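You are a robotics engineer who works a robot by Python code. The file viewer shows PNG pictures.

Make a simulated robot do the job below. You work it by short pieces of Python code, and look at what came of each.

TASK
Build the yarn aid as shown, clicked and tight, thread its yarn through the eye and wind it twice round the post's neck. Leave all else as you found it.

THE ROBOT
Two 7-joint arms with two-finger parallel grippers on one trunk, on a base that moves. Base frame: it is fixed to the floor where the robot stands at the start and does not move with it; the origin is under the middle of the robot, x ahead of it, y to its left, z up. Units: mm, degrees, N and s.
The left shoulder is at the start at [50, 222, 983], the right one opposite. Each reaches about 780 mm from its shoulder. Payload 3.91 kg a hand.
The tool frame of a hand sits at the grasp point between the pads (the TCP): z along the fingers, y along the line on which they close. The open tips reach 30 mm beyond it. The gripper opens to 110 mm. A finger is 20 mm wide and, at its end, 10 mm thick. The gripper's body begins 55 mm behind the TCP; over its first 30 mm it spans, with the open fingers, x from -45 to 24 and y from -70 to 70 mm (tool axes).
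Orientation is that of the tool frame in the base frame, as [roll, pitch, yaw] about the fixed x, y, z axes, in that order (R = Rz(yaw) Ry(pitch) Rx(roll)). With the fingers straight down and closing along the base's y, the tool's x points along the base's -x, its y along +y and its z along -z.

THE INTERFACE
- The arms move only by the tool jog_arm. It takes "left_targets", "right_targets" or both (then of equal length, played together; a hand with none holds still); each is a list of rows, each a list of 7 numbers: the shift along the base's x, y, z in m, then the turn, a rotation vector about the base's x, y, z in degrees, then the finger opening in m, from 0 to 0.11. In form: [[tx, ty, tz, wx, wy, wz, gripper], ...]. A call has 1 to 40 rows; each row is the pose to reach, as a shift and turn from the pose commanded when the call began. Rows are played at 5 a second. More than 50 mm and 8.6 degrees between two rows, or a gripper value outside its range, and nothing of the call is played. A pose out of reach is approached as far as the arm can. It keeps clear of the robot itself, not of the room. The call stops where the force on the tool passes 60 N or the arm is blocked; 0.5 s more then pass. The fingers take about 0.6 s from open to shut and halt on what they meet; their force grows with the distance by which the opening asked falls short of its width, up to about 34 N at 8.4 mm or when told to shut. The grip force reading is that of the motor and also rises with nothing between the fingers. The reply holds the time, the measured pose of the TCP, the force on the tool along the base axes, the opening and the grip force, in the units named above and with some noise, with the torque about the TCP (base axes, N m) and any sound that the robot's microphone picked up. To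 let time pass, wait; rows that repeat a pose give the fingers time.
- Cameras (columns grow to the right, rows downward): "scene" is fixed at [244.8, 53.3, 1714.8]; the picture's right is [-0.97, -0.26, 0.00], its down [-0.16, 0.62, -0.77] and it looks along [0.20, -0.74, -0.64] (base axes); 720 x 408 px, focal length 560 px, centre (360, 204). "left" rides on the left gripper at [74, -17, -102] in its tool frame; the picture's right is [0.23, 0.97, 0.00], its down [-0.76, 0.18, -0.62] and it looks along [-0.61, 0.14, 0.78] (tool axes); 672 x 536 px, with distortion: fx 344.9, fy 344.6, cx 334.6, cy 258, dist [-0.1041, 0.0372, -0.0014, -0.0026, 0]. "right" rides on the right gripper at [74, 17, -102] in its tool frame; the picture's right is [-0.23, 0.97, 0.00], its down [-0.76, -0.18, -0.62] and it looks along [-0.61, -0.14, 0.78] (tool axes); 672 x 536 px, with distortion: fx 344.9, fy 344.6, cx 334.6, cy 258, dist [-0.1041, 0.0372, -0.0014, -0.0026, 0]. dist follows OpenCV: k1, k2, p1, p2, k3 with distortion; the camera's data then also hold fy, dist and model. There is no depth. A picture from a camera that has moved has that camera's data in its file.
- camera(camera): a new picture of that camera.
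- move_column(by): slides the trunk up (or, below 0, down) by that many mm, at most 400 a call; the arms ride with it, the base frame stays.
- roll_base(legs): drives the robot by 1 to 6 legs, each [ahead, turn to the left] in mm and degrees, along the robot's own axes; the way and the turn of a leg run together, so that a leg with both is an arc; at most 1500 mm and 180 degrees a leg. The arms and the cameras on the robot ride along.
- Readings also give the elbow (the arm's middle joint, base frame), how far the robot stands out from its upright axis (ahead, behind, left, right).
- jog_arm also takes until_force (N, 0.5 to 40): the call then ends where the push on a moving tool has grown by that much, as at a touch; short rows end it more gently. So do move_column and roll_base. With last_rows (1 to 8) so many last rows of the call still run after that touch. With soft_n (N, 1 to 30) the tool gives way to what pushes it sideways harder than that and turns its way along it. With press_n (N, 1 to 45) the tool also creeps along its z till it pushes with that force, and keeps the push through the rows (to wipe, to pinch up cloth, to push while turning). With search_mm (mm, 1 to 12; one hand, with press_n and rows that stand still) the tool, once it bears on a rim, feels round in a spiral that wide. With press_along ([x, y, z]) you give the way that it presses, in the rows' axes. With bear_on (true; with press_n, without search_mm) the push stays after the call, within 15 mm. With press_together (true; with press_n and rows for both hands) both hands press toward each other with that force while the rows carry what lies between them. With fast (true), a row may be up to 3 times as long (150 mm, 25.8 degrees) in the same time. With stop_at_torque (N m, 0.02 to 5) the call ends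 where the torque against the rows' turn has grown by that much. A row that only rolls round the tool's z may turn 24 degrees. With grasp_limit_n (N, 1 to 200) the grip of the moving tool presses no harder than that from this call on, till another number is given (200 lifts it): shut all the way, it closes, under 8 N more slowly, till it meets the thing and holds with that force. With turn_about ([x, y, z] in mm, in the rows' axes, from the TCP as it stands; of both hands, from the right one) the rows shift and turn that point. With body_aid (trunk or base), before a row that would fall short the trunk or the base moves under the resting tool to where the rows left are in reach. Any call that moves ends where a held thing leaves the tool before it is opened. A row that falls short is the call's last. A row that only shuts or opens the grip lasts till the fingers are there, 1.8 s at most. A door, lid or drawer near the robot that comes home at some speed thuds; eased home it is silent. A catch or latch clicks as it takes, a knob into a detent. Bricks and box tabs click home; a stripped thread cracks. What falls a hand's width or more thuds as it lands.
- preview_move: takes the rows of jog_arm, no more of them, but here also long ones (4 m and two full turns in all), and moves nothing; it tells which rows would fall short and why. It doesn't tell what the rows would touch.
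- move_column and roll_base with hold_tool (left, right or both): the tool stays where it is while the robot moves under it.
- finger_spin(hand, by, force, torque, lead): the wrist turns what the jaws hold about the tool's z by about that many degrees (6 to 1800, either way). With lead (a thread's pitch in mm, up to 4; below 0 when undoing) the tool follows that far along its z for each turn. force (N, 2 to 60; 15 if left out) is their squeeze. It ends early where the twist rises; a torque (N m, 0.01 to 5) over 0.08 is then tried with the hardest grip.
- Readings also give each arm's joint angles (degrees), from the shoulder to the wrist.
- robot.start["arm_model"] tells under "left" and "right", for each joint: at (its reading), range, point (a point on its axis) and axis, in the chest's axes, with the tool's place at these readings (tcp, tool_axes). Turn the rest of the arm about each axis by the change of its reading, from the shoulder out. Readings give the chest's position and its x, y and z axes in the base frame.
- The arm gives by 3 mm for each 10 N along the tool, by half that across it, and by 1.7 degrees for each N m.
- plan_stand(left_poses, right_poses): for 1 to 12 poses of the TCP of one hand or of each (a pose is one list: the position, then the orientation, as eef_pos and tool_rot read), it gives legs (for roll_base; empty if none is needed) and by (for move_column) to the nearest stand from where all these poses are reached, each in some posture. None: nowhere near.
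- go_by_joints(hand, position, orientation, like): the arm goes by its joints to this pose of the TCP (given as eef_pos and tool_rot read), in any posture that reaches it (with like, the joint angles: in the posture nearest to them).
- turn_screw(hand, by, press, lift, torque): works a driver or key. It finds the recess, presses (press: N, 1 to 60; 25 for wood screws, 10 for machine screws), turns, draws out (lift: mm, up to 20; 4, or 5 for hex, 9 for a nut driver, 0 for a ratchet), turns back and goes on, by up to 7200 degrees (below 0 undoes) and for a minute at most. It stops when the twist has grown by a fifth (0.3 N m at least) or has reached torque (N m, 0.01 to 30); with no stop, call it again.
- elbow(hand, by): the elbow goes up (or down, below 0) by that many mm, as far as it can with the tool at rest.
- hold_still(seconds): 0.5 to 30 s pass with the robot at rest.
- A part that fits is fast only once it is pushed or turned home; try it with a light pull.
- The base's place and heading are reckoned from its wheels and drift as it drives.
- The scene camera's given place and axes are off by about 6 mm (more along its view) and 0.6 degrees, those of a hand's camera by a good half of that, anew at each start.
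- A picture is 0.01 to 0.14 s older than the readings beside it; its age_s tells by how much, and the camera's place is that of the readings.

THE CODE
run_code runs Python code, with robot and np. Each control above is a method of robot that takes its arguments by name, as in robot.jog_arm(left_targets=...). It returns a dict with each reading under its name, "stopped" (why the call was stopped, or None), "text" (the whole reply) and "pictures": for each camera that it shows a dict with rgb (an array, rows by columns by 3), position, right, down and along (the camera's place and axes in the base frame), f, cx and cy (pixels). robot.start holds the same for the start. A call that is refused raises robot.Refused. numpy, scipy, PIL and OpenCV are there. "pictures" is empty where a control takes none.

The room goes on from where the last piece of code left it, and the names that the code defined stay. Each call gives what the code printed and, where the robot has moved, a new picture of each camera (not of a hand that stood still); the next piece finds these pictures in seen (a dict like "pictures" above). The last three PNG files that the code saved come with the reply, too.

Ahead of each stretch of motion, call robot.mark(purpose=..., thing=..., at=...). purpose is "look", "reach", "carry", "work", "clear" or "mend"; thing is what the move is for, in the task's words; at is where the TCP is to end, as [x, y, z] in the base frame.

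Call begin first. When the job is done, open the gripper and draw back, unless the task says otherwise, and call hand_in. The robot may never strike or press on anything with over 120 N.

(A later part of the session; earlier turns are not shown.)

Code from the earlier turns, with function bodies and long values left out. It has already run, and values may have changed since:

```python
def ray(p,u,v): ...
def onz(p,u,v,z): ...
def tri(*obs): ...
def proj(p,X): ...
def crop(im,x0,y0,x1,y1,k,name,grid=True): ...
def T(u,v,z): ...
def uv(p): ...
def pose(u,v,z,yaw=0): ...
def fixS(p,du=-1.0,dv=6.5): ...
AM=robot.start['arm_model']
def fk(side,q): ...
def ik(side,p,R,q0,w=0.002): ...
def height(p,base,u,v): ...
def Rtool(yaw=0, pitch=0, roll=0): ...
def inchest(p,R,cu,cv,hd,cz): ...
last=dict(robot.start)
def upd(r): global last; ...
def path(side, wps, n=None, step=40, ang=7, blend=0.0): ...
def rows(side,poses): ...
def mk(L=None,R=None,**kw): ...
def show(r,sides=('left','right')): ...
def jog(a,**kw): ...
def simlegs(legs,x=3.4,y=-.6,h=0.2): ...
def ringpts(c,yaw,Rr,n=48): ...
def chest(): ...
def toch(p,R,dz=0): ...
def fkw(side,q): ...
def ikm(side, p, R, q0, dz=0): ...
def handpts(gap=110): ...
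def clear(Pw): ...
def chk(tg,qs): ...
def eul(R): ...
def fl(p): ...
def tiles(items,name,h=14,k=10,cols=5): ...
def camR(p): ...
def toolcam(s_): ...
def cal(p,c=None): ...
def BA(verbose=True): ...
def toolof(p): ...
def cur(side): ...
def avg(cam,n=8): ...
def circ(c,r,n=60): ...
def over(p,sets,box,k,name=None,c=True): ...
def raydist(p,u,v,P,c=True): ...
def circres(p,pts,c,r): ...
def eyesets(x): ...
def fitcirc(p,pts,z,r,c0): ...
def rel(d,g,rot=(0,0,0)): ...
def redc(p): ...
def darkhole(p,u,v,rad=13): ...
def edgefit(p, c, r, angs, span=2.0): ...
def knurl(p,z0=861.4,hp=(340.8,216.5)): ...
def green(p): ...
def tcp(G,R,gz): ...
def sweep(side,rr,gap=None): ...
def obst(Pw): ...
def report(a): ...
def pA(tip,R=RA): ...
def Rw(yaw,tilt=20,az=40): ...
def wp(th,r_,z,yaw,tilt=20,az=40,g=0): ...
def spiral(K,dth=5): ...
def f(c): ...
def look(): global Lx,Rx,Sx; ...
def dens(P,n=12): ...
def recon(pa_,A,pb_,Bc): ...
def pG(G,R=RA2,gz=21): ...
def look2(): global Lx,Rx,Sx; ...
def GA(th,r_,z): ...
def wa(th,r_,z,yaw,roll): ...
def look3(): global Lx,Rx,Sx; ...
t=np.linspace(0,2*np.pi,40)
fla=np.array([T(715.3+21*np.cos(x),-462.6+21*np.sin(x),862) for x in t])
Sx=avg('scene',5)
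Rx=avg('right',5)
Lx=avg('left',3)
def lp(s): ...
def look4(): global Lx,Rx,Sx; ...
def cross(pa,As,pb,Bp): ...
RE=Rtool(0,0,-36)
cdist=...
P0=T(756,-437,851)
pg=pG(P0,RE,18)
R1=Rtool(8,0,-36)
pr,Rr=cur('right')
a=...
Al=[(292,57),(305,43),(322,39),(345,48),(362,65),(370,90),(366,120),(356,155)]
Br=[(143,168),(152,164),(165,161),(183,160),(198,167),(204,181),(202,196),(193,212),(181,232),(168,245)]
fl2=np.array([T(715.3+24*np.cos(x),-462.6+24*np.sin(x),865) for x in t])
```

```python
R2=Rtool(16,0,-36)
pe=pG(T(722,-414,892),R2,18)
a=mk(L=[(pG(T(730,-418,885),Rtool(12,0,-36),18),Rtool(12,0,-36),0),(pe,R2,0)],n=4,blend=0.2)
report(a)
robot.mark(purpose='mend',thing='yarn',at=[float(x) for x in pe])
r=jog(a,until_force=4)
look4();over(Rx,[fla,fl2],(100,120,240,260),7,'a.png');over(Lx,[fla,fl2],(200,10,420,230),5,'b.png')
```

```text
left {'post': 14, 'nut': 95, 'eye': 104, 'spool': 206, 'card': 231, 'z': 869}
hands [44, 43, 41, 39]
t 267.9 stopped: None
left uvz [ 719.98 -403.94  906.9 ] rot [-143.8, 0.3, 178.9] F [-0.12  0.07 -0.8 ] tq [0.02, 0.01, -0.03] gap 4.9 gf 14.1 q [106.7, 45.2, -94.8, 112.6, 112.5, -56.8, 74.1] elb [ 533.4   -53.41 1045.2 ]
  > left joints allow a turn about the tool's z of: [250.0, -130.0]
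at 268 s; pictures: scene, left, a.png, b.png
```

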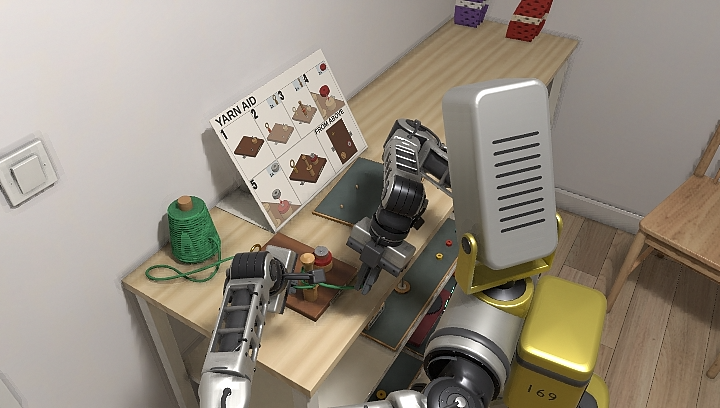

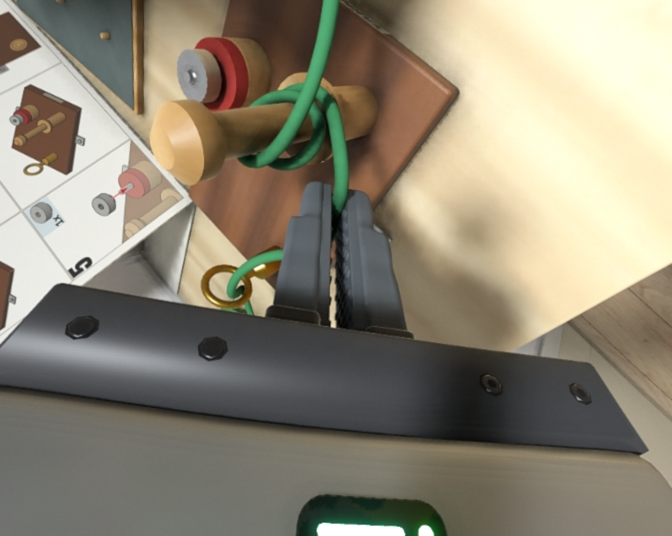

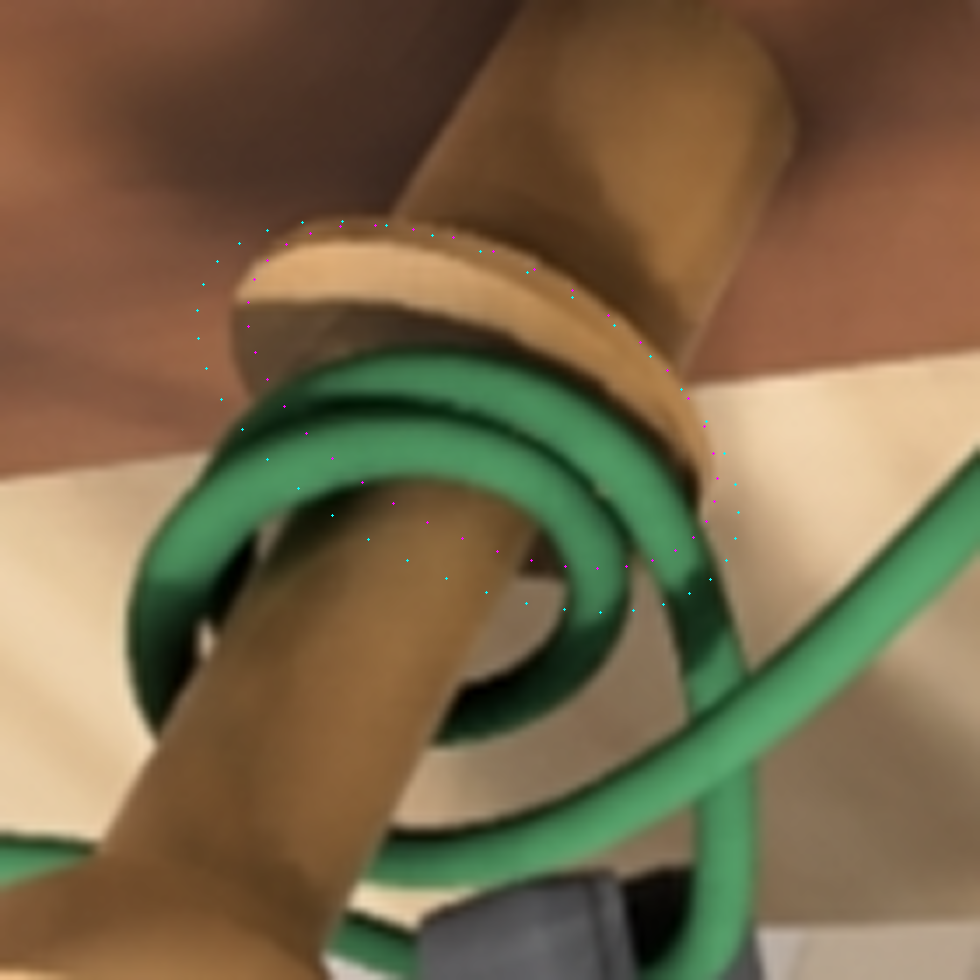

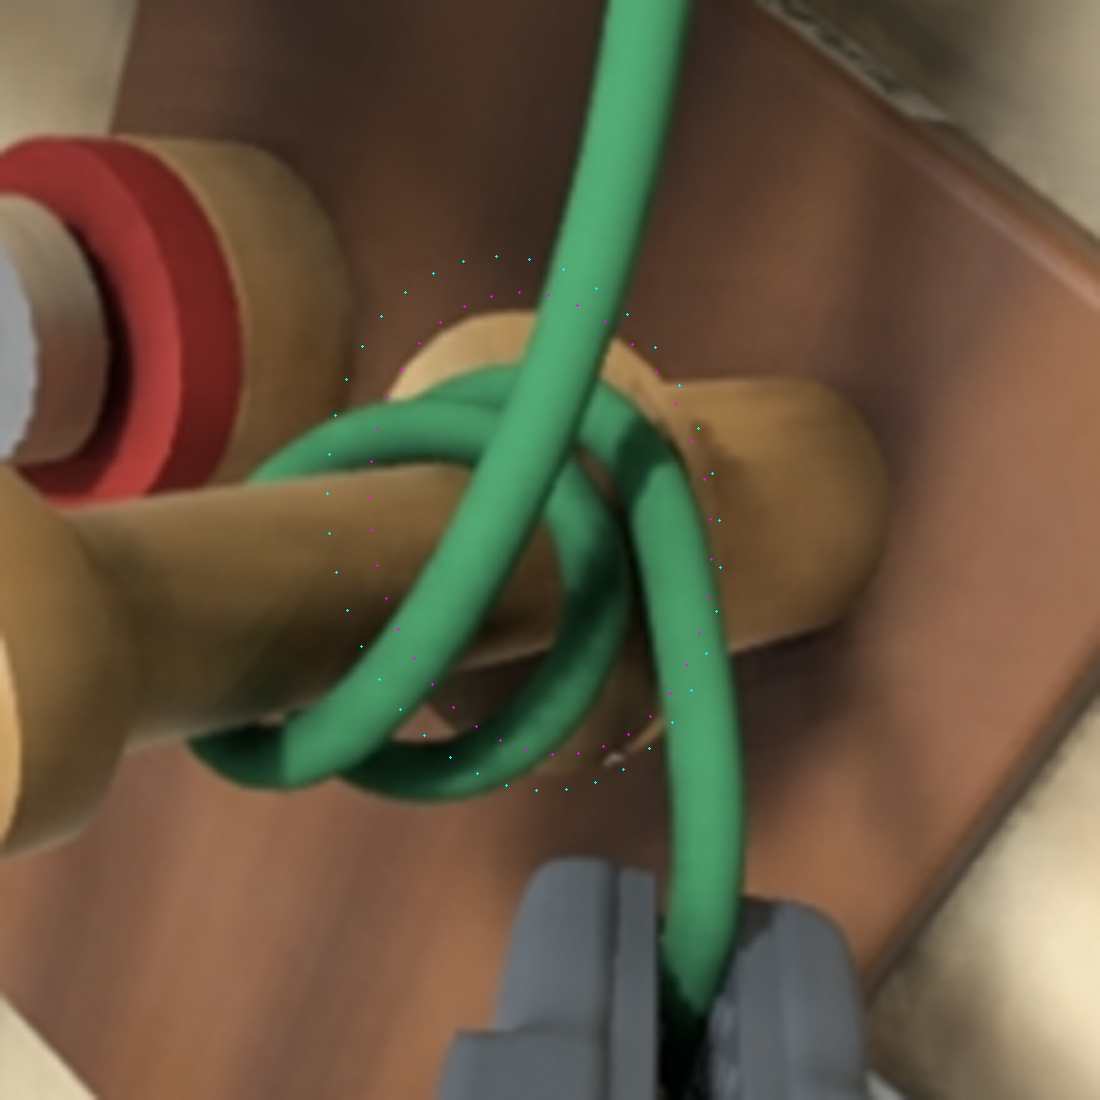

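```python
qr=np.array(last['right_joint angles'],float)
R3=Rtool(-5,0,-36);p3=pG(T(757,-446,876),R3,18);WL=p3+handpts(5)@R3.T;print(obst(WL))
for K in [(905,122,908,90,20,55),(925,135,880,90,20,55),(940,138,845,90,20,55),(950,138,815,90,20,55),(950,138,815,100,20,55),(950,138,815,100,10,55),(950,138,815,110,15,55),(965,135,815,100,15,55),(950,138,815,100,20,90),(950,138,815,110,20,120),(950,138,815,100,0,55)]:
    p,R_,g=wp(*K);q,e,m=ikm('right',p,R_,qr);W_=p+handpts(5)@R_.T
    print(K,uv(p).round(),q.round(),round(e,1),round(m),obst(W_),cdist(W_,WL).min().round())
print(AM['right']['range'])
```

```text
{'post': 13, 'nut': 68, 'eye': 81, 'spool': 179, 'card': 198, 'z': 858}
(905, 122, 908, 90, 20, 55) [ 589. -480.  931.] [ 106.   26.  -74.  132.  -81.   87. -154.] 0.0 12 {'post': 86, 'nut': 141, 'eye': 234, 'spool': 342, 'card': 324, 'z': 897} 54.0
(925, 135, 880, 90, 20, 55) [ 588. -526.  903.] [ 101.   36.  -73.  141.  -83.   87. -157.] 0.0 3 {'post': 79, 'nut': 120, 'eye': 230, 'spool': 342, 'card': 300, 'z': 869} 93.0
(940, 138, 845, 90, 20, 55) [ 605. -558.  868.] [  91.   45.  -73.  144.  -90.   87. -165.] 1.7 0 {'post': 75, 'nut': 99, 'eye': 209, 'spool': 327, 'card': 264, 'z': 834} 107.0
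(950, 138, 815, 90, 20, 55) [ 622. -575.  838.] [ 109.   52. -100.  144.  -93.   69. -170.] 1.1 0 {'post': 80, 'nut': 71, 'eye': 192, 'spool': 309, 'card': 234, 'z': 804} 116.0
(950, 138, 815, 100, 20, 55) [ 622. -575.  838.] [ 139.   37. -131.  144.  -90.   45. -172.] 13.7 0 {'post': 74, 'nut': 73, 'eye': 197, 'spool': 315, 'card': 233, 'z': 804} 114.0
(950, 138, 815, 100, 10, 55) [ 624. -572.  839.] [  97.   42.  -86.  140.  -90.   87. -172.] 19.2 0 {'post': 57, 'nut': 60, 'eye': 182, 'spool': 301, 'card': 233, 'z': 806} 95.0
(950, 138, 815, 110, 15, 55) [ 623. -573.  838.] [ 154.   15. -147.  144.  -91.   21. -172.] 30.8 0 {'post': 64, 'nut': 66, 'eye': 195, 'spool': 309, 'card': 233, 'z': 805} 107.0
(965, 135, 815, 100, 15, 55) [ 655. -590.  838.] [ 150.   27. -147.  143.  -90.   30. -172.] 31.3 0 {'post': 71, 'nut': 51, 'eye': 166, 'spool': 282, 'card': 205, 'z': 805} 100.0
(950, 138, 815, 100, 20, 90) [ 627. -577.  838.] [ 115.   49. -108.  144.  -90.   62. -172.] 39.7 0 {'post': 70, 'nut': 55, 'eye': 180, 'spool': 297, 'card': 221, 'z': 805} 103.0
(950, 138, 815, 110, 20, 120) [ 631. -575.  838.] [  61.   30.  -45.  136.  -86.  115. -172.] 71.6 0 {'post': 55, 'nut': 36, 'eye': 169, 'spool': 284, 'card': 205, 'z': 805} 87.0
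(950, 138, 815, 100, 0, 55) [ 627. -568.  839.] [  74.   30.  -63.  132.  -89.  115. -172.] 19.2 0 {'post': 42, 'nut': 46, 'eye': 169, 'spool': 289, 'card': 225, 'z': 809} 77.0
[[-66.0, 170.0], [-23.0, 147.0], [-147.0, 147.0], [2.0, 144.0], [-164.0, 164.0], [-115.0, 115.0], [-172.0, 172.0]]
at 268 s; pictures: none, as the robot has not moved
```

```python
res=[]
for th in(925,935,945):
  for yaw in(75,85,95):
    for tilt,az in[(0,0),(10,20),(20,20),(30,20),(10,55),(20,55),(15,-20),(30,-20),(15,-60),(15,-100),(15,-140),(10,180)]:
        K=(th,132,818,yaw,tilt,az);p,R_,g=wp(*K);q,e,m=ikm('right',p,R_,qr)
        if e<0.5 and m>5:
            W_=p+handpts(30)@R_.T;o=obst(W_);res.append((K,q.round().tolist(),round(m),o['post'],o['nut'],o['z'],cdist(W_,WL).min().round()))
for x in res: print(x)
```

```text
((925, 132, 818, 75, 0, 0), [103.0, 26.0, -91.0, 129.0, -78.0, 86.0, -147.0], 15, 37, 75, 812, np.float64(79.0))
((925, 132, 818, 75, 10, 20), [105.0, 26.0, -91.0, 136.0, -87.0, 85.0, -139.0], 8, 51, 91, 807, np.float64(94.0))
((925, 132, 818, 75, 10, 55), [98.0, 31.0, -86.0, 137.0, -88.0, 85.0, -143.0], 7, 51, 82, 809, np.float64(94.0))
((925, 132, 818, 75, 15, -20), [114.0, 17.0, -98.0, 133.0, -83.0, 85.0, -135.0], 11, 52, 102, 805, np.float64(86.0))
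((925, 132, 818, 75, 30, -20), [124.0, 4.0, -104.0, 136.0, -87.0, 86.0, -122.0], 8, 73, 104, 799, np.float64(85.0))
((925, 132, 818, 75, 15, -60), [117.0, 12.0, -103.0, 125.0, -72.0, 85.0, -142.0], 19, 38, 93, 806, np.float64(64.0))
((925, 132, 818, 75, 15, -100), [113.0, 14.0, -101.0, 118.0, -66.0, 89.0, -150.0], 22, 22, 76, 809, np.float64(41.0))
((925, 132, 818, 75, 15, -140), [104.0, 20.0, -96.0, 116.0, -65.0, 91.0, -155.0], 17, 11, 60, 806, np.float64(40.0))
((925, 132, 818, 75, 10, 180), [98.0, 28.0, -88.0, 122.0, -71.0, 89.0, -154.0], 18, 24, 59, 807, np.float64(65.0))
((925, 132, 818, 85, 0, 0), [101.0, 26.0, -89.0, 129.0, -78.0, 88.0, -156.0], 15, 35, 75, 812, np.float64(80.0))
((925, 132, 818, 85, 10, 20), [105.0, 26.0, -91.0, 136.0, -87.0, 85.0, -149.0], 8, 50, 91, 807, np.float64(89.0))
((925, 132, 818, 85, 10, 55), [98.0, 31.0, -86.0, 137.0, -88.0, 86.0, -153.0], 7, 48, 83, 808, np.float64(92.0))
((925, 132, 818, 85, 15, -20), [114.0, 17.0, -98.0, 133.0, -83.0, 85.0, -145.0], 11, 54, 102, 805, np.float64(77.0))
((925, 132, 818, 85, 30, -20), [124.0, 4.0, -104.0, 136.0, -87.0, 86.0, -132.0], 8, 76, 104, 799, np.float64(81.0))
((925, 132, 818, 85, 15, -60), [115.0, 13.0, -100.0, 125.0, -74.0, 88.0, -151.0], 19, 42, 92, 806, np.float64(65.0))
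((925, 132, 818, 85, 15, -100), [109.0, 15.0, -98.0, 118.0, -68.0, 92.0, -159.0], 13, 28, 74, 809, np.float64(40.0))
((925, 132, 818, 85, 15, -140), [101.0, 20.0, -92.0, 116.0, -67.0, 94.0, -163.0], 9, 12, 58, 806, np.float64(43.0))
((925, 132, 818, 85, 10, 180), [95.0, 27.0, -85.0, 122.0, -73.0, 92.0, -163.0], 9, 19, 58, 807, np.float64(66.0))
((925, 132, 818, 95, 0, 0), [100.0, 26.0, -88.0, 129.0, -79.0, 90.0, -166.0], 6, 40, 72, 812, np.float64(79.0))
((925, 132, 818, 95, 10, 20), [104.0, 26.0, -91.0, 136.0, -87.0, 86.0, -159.0], 8, 55, 88, 807, np.float64(80.0))
((925, 132, 818, 95, 10, 55), [97.0, 31.0, -85.0, 137.0, -88.0, 86.0, -163.0], 7, 51, 80, 808, np.float64(87.0))
((925, 132, 818, 95, 15, -20), [113.0, 17.0, -97.0, 133.0, -84.0, 86.0, -155.0], 11, 61, 99, 805, np.float64(73.0))
((925, 132, 818, 95, 30, -20), [124.0, 4.0, -104.0, 136.0, -87.0, 86.0, -142.0], 8, 82, 103, 799, np.float64(82.0))
((925, 132, 818, 95, 15, -60), [112.0, 13.0, -99.0, 125.0, -75.0, 90.0, -161.0], 11, 49, 90, 807, np.float64(67.0))
((935, 132, 818, 75, 0, 0), [103.0, 31.0, -91.0, 130.0, -78.0, 87.0, -151.0], 14, 44, 61, 812, np.float64(80.0))
((935, 132, 818, 75, 10, 20), [105.0, 32.0, -92.0, 137.0, -87.0, 85.0, -143.0], 7, 56, 78, 807, np.float64(97.0))
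((935, 132, 818, 75, 10, 55), [98.0, 37.0, -86.0, 137.0, -87.0, 85.0, -148.0], 7, 59, 70, 809, np.float64(97.0))
((935, 132, 818, 75, 15, -20), [114.0, 22.0, -100.0, 135.0, -84.0, 85.0, -138.0], 9, 52, 88, 805, np.float64(94.0))
((935, 132, 818, 75, 30, -20), [124.0, 9.0, -106.0, 139.0, -89.0, 85.0, -124.0], 5, 68, 89, 799, np.float64(96.0))
((935, 132, 818, 75, 15, -60), [117.0, 17.0, -103.0, 127.0, -74.0, 86.0, -145.0], 17, 36, 77, 806, np.float64(71.0))
((935, 132, 818, 75, 15, -100), [113.0, 19.0, -102.0, 120.0, -67.0, 90.0, -153.0], 19, 20, 60, 809, np.float64(52.0))
((935, 132, 818, 75, 15, -140), [104.0, 24.0, -96.0, 117.0, -66.0, 92.0, -158.0], 14, 21, 44, 806, np.float64(56.0))
((935, 132, 818, 75, 10, 180), [97.0, 32.0, -88.0, 123.0, -72.0, 90.0, -157.0], 15, 38, 43, 807, np.float64(68.0))
((935, 132, 818, 85, 0, 0), [101.0, 31.0, -89.0, 130.0, -79.0, 89.0, -160.0], 12, 37, 63, 812, np.float64(77.0))
((935, 132, 818, 85, 10, 20), [104.0, 32.0, -91.0, 137.0, -87.0, 86.0, -153.0], 7, 50, 80, 807, np.float64(93.0))
((935, 132, 818, 85, 10, 55), [97.0, 37.0, -85.0, 137.0, -87.0, 86.0, -158.0], 7, 51, 73, 808, np.float64(94.0))
((935, 132, 818, 85, 15, -20), [114.0, 22.0, -99.0, 135.0, -84.0, 86.0, -148.0], 9, 49, 89, 805, np.float64(92.0))
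((935, 132, 818, 85, 30, -20), [124.0, 9.0, -106.0, 139.0, -89.0, 85.0, -134.0], 5, 67, 90, 799, np.float64(89.0))
((935, 132, 818, 85, 15, -60), [115.0, 18.0, -101.0, 127.0, -75.0, 88.0, -154.0], 17, 35, 79, 806, np.float64(70.0))
((935, 132, 818, 85, 15, -100), [109.0, 19.0, -99.0, 120.0, -69.0, 93.0, -161.0], 11, 18, 61, 809, np.float64(52.0))
((935, 132, 818, 85, 15, -140), [101.0, 25.0, -92.0, 117.0, -68.0, 95.0, -166.0], 6, 11, 45, 806, np.float64(54.0))
((935, 132, 818, 85, 10, 180), [94.0, 32.0, -85.0, 123.0, -73.0, 93.0, -167.0], 5, 27, 45, 807, np.float64(64.0))
((935, 132, 818, 95, 10, 20), [104.0, 32.0, -91.0, 137.0, -87.0, 86.0, -163.0], 7, 50, 79, 807, np.float64(94.0))
((935, 132, 818, 95, 15, -20), [113.0, 22.0, -98.0, 135.0, -85.0, 87.0, -158.0], 9, 51, 88, 805, np.float64(85.0))
((935, 132, 818, 95, 30, -20), [124.0, 9.0, -106.0, 139.0, -89.0, 85.0, -144.0], 5, 72, 90, 799, np.float64(87.0))
((935, 132, 818, 95, 15, -60), [113.0, 18.0, -100.0, 127.0, -76.0, 90.0, -164.0], 8, 39, 77, 807, np.float64(71.0))
((945, 132, 818, 75, 0, 0), [103.0, 35.0, -92.0, 129.0, -78.0, 88.0, -155.0], 15, 55, 46, 812, np.float64(83.0))
((945, 132, 818, 75, 10, 20), [104.0, 37.0, -92.0, 137.0, -87.0, 85.0, -149.0], 7, 64, 64, 807, np.float64(99.0))
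((945, 132, 818, 75, 10, 55), [97.0, 42.0, -85.0, 137.0, -87.0, 86.0, -153.0], 7, 69, 57, 809, np.float64(100.0))
((945, 132, 818, 75, 15, -20), [114.0, 27.0, -101.0, 136.0, -86.0, 85.0, -143.0], 8, 56, 72, 805, np.float64(93.0))
((945, 132, 818, 75, 15, -60), [117.0, 22.0, -105.0, 127.0, -76.0, 87.0, -149.0], 17, 38, 61, 806, np.float64(77.0))
((945, 132, 818, 75, 15, -100), [112.0, 23.0, -103.0, 120.0, -69.0, 91.0, -156.0], 16, 29, 42, 809, np.float64(58.0))
((945, 132, 818, 75, 15, -140), [104.0, 28.0, -97.0, 117.0, -67.0, 94.0, -161.0], 11, 34, 26, 806, np.float64(56.0))
((945, 132, 818, 75, 10, 180), [97.0, 36.0, -88.0, 122.0, -72.0, 92.0, -162.0], 10, 51, 27, 807, np.float64(74.0))
((945, 132, 818, 85, 0, 0), [101.0, 35.0, -90.0, 129.0, -79.0, 90.0, -165.0], 7, 44, 49, 812, np.float64(76.0))
((945, 132, 818, 85, 10, 20), [104.0, 37.0, -92.0, 137.0, -88.0, 86.0, -159.0], 7, 55, 67, 807, np.float64(94.0))
((945, 132, 818, 85, 10, 55), [96.0, 42.0, -85.0, 137.0, -87.0, 86.0, -163.0], 7, 58, 61, 808, np.float64(94.0))
((945, 132, 818, 85, 15, -20), [114.0, 28.0, -100.0, 136.0, -86.0, 86.0, -153.0], 8, 48, 73, 805, np.float64(90.0))
((945, 132, 818, 85, 15, -60), [115.0, 22.0, -103.0, 127.0, -77.0, 89.0, -158.0], 14, 31, 63, 806, np.float64(73.0))
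((945, 132, 818, 85, 15, -100), [109.0, 23.0, -100.0, 120.0, -70.0, 93.0, -165.0], 7, 18, 45, 809, np.float64(59.0))
((945, 132, 818, 95, 15, -20), [113.0, 28.0, -100.0, 136.0, -86.0, 87.0, -163.0], 8, 45, 75, 805, np.float64(91.0))
at 268 s; pictures: none, as the robot has not moved
```

```python
R3=Rtool(-5,0,-36);p3=pG(T(757,-446,876),R3,18)
Rm=Rtool(5,0,-36)
a=mk(L=[(pG(T(742,-428,885),Rm,18),Rm,0),(p3,R3,0)],R=[wp(915,128,898,90,18,25),wp(925,134,880,91,16,-5)],n=8,blend=0.3)
report(a)
robot.mark(purpose='work',thing='yarn',at=[float(x) for x in wp(925,134,880,91,16,-5)[0]])
r=jog(a,until_force=3)
def look5():
    global Sx,Lx,Rx
    Sx=avg('scene',4);Lx=avg('left',4);Rx=avg('right',4)
    for p_,nm in((Lx,'a.png'),(Rx,'b.png')):
        c=proj(cal(p_),T(715,-462,880))[0].astype(int);x0=int(np.clip(c[0]-130,0,672-260));y0=int(np.clip(c[1]-100,0,536-220));crop(p_,x0,y0,x0+260,y0+220,4,nm)
    crop(Sx,200,215,400,345,6,'c.png')
look5()
```

```text
left {'post': 11, 'nut': 69, 'eye': 81, 'spool': 179, 'card': 198, 'z': 859}
right {'post': 73, 'nut': 122, 'eye': 230, 'spool': 343, 'card': 303, 'z': 871}
hands [44, 48, 51, 54, 56, 59, 62, 66]
t 270.6 stopped: None
left uvz [ 756.23 -436.45  889.8 ] rot [-143.7, -0.3, 158.4] F [0.64 0.3  0.  ] tq [0.04, -0.03, -0.01] gap 4.9 gf 14.1 q [98.0, 32.1, -89.9, 92.3, 121.7, -67.2, 45.3] elb [ 582.67 -104.14 1019.3 ]
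right uvz [ 586.35 -518.35  902.7 ] rot [-164.0, -1.6, -106.0] F [ 0.12 -0.07 -0.1 ] tq [0.03, -0.04, 0.0] gap 4.4 gf 21.4 q [106.6, 20.4, -78.0, 133.6, -79.7, 101.2, -151.1] elb [ 668.38 -769.67 1067.2 ]
  > left joints allow a turn about the tool's z of: [220.0, -150.0]
  > right joints allow a turn about the tool's z of: [350.0, -20.0]
at 271 s; pictures: scene, right, left, a.png, b.png, c.png
```

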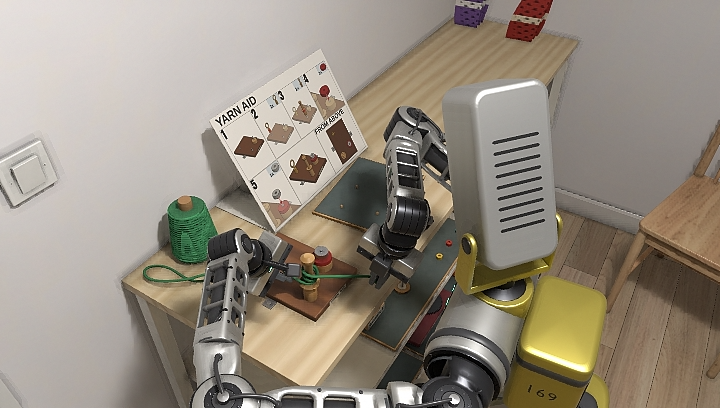

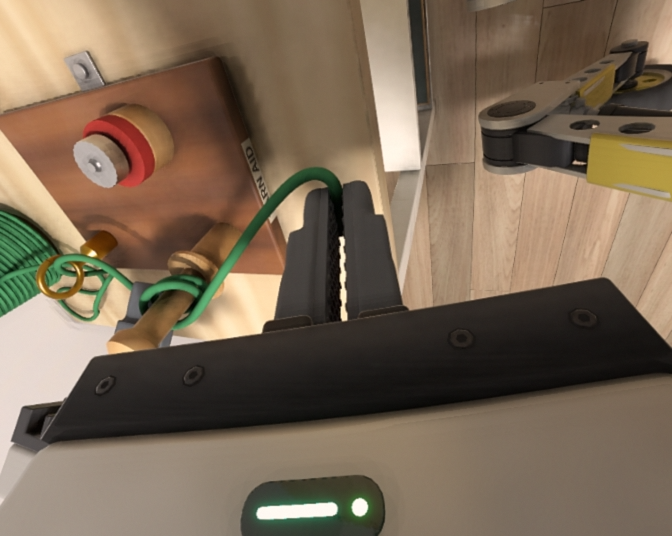

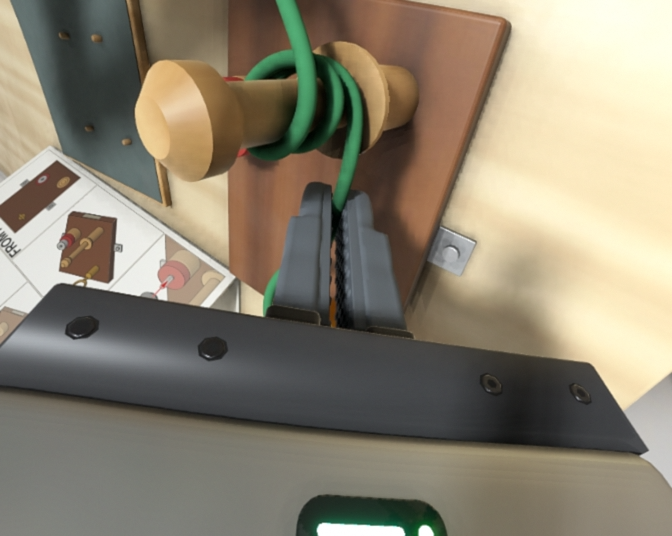

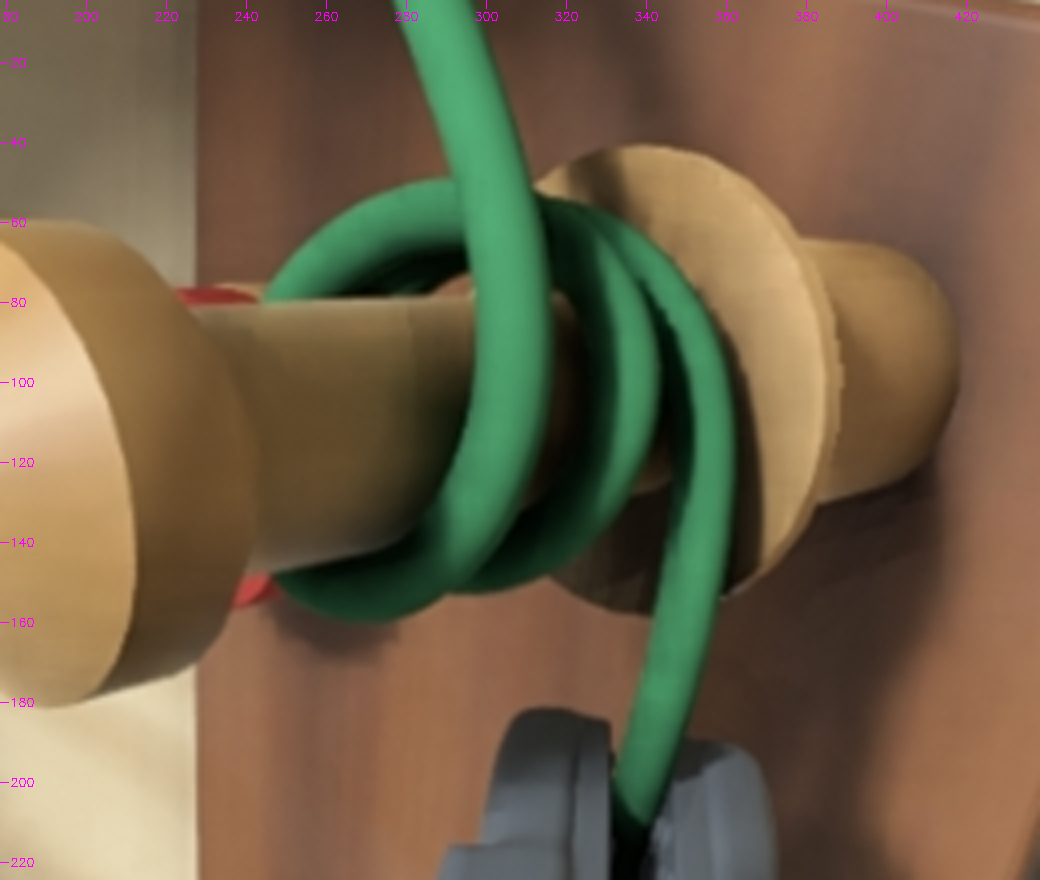

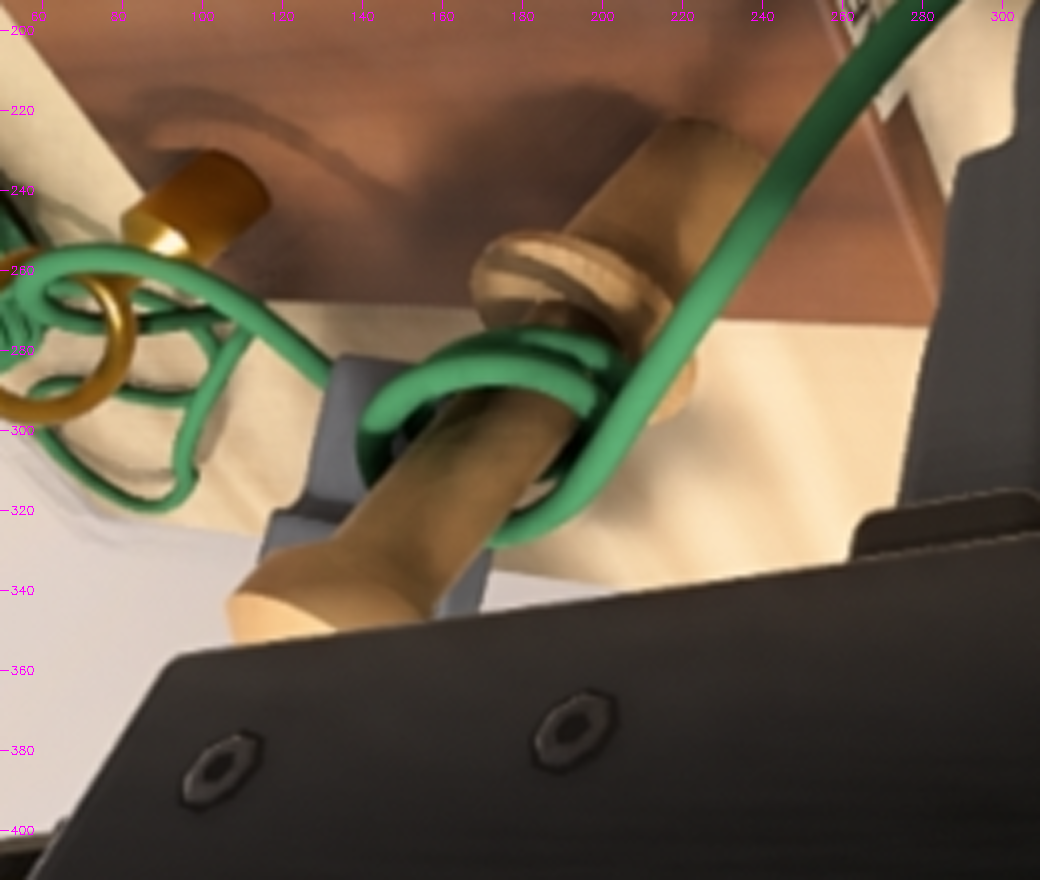

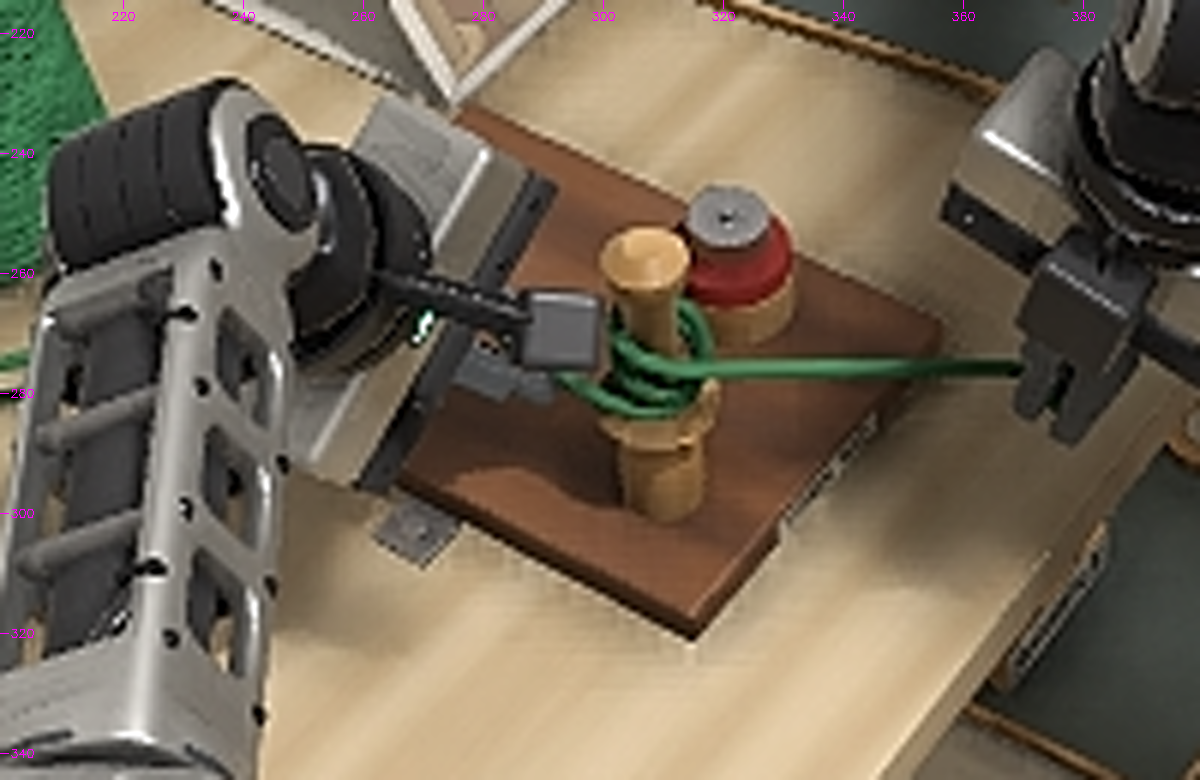

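```python
W=[wp(930,137,850,91.5,15.5,-15),wp(936,138,818,92,15,-25)]
a=mk(R=W,n=8,blend=0.3)
report(a)
robot.mark(purpose='carry',thing='yarn',at=[float(x) for x in W[-1][0]])
r=jog(a,until_force=3)
look5()
```

```text
right {'post': 54, 'nut': 91, 'eye': 202, 'spool': 322, 'card': 261, 'z': 808}
hands [67, 68, 69, 71, 74, 78, 83, 88]
t 273.7 stopped: None
right uvz [ 598.79 -540.19  840.9 ] rot [-166.6, -6.9, -105.8] F [0.04 1.26 0.4 ] tq [0.0, -0.02, 0.05] gap 4.4 gf 21.8 q [100.4, 23.1, -88.2, 135.2, -88.0, 99.4, -154.1] elb [ 671.55 -782.92 1034.8 ]
  > right joints allow a turn about the tool's z of: [330.0, -10.0]
at 274 s; pictures: scene, right, a.png, b.png, c.png
```

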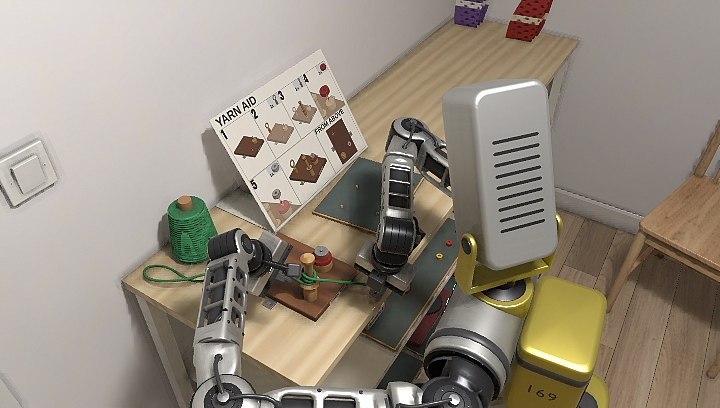

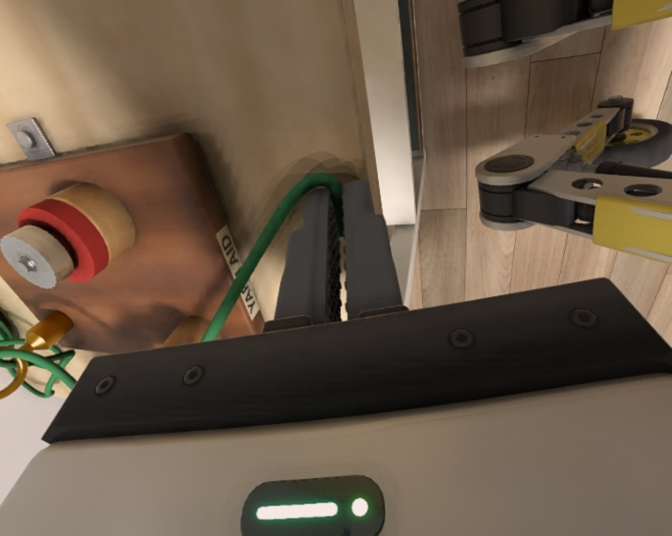

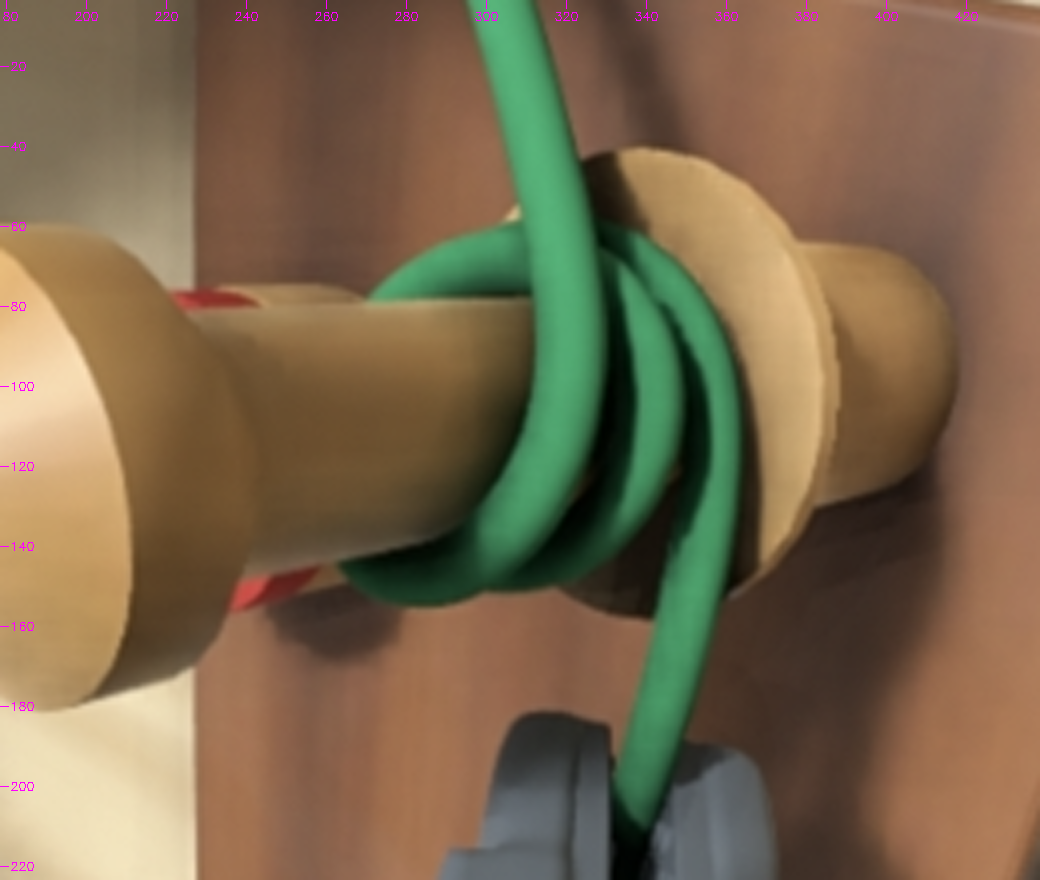

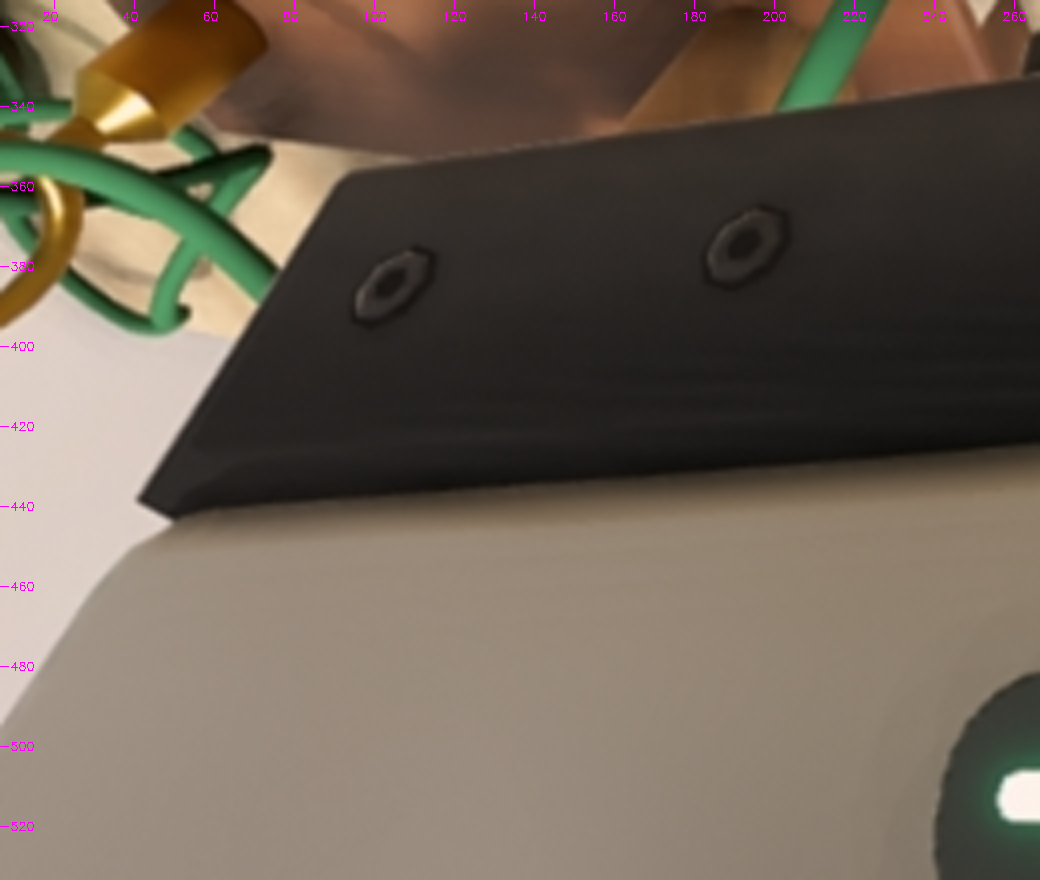

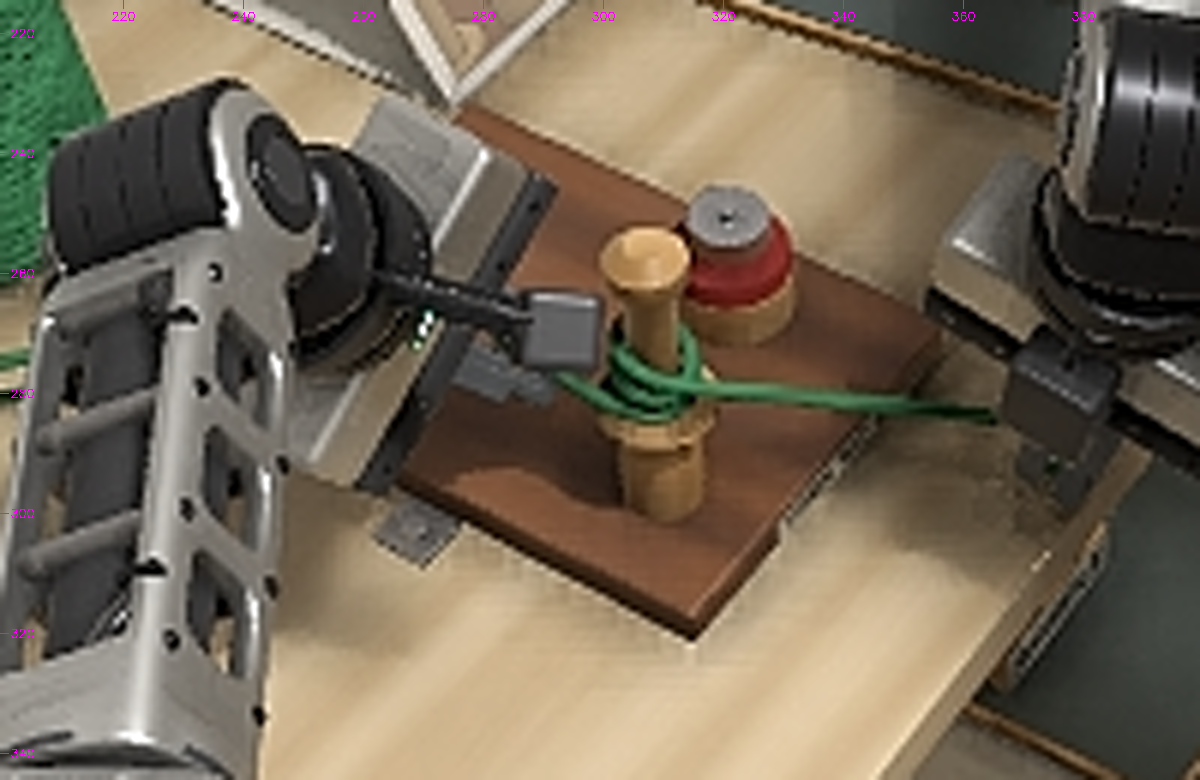

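```python
robot.mark(purpose='clear',thing='yarn',at=[float(x) for x in cur('right')[0]+T(0,0,70)])
r=jog({'right_targets':[rel((0,0,0),12),rel((0,0,1),24),rel((0,0,2),30)]})
look5()
```

```text
t 279.4 stopped: None
right uvz [ 597.41 -540.81  843.2 ] rot [-166.6, -6.9, -105.8] F [-0.1  -0.03  0.1 ] tq [0.02, -0.02, 0.02] gap 29.7 gf 0.0 q [100.7, 23.1, -87.8, 135.2, -87.4, 99.6, -154.0] elb [ 670.88 -779.67 1034.3 ]
  > right joints allow a turn about the tool's z of: [330.0, -10.0]
at 280 s; pictures: scene, right, a.png, b.png, c.png
```

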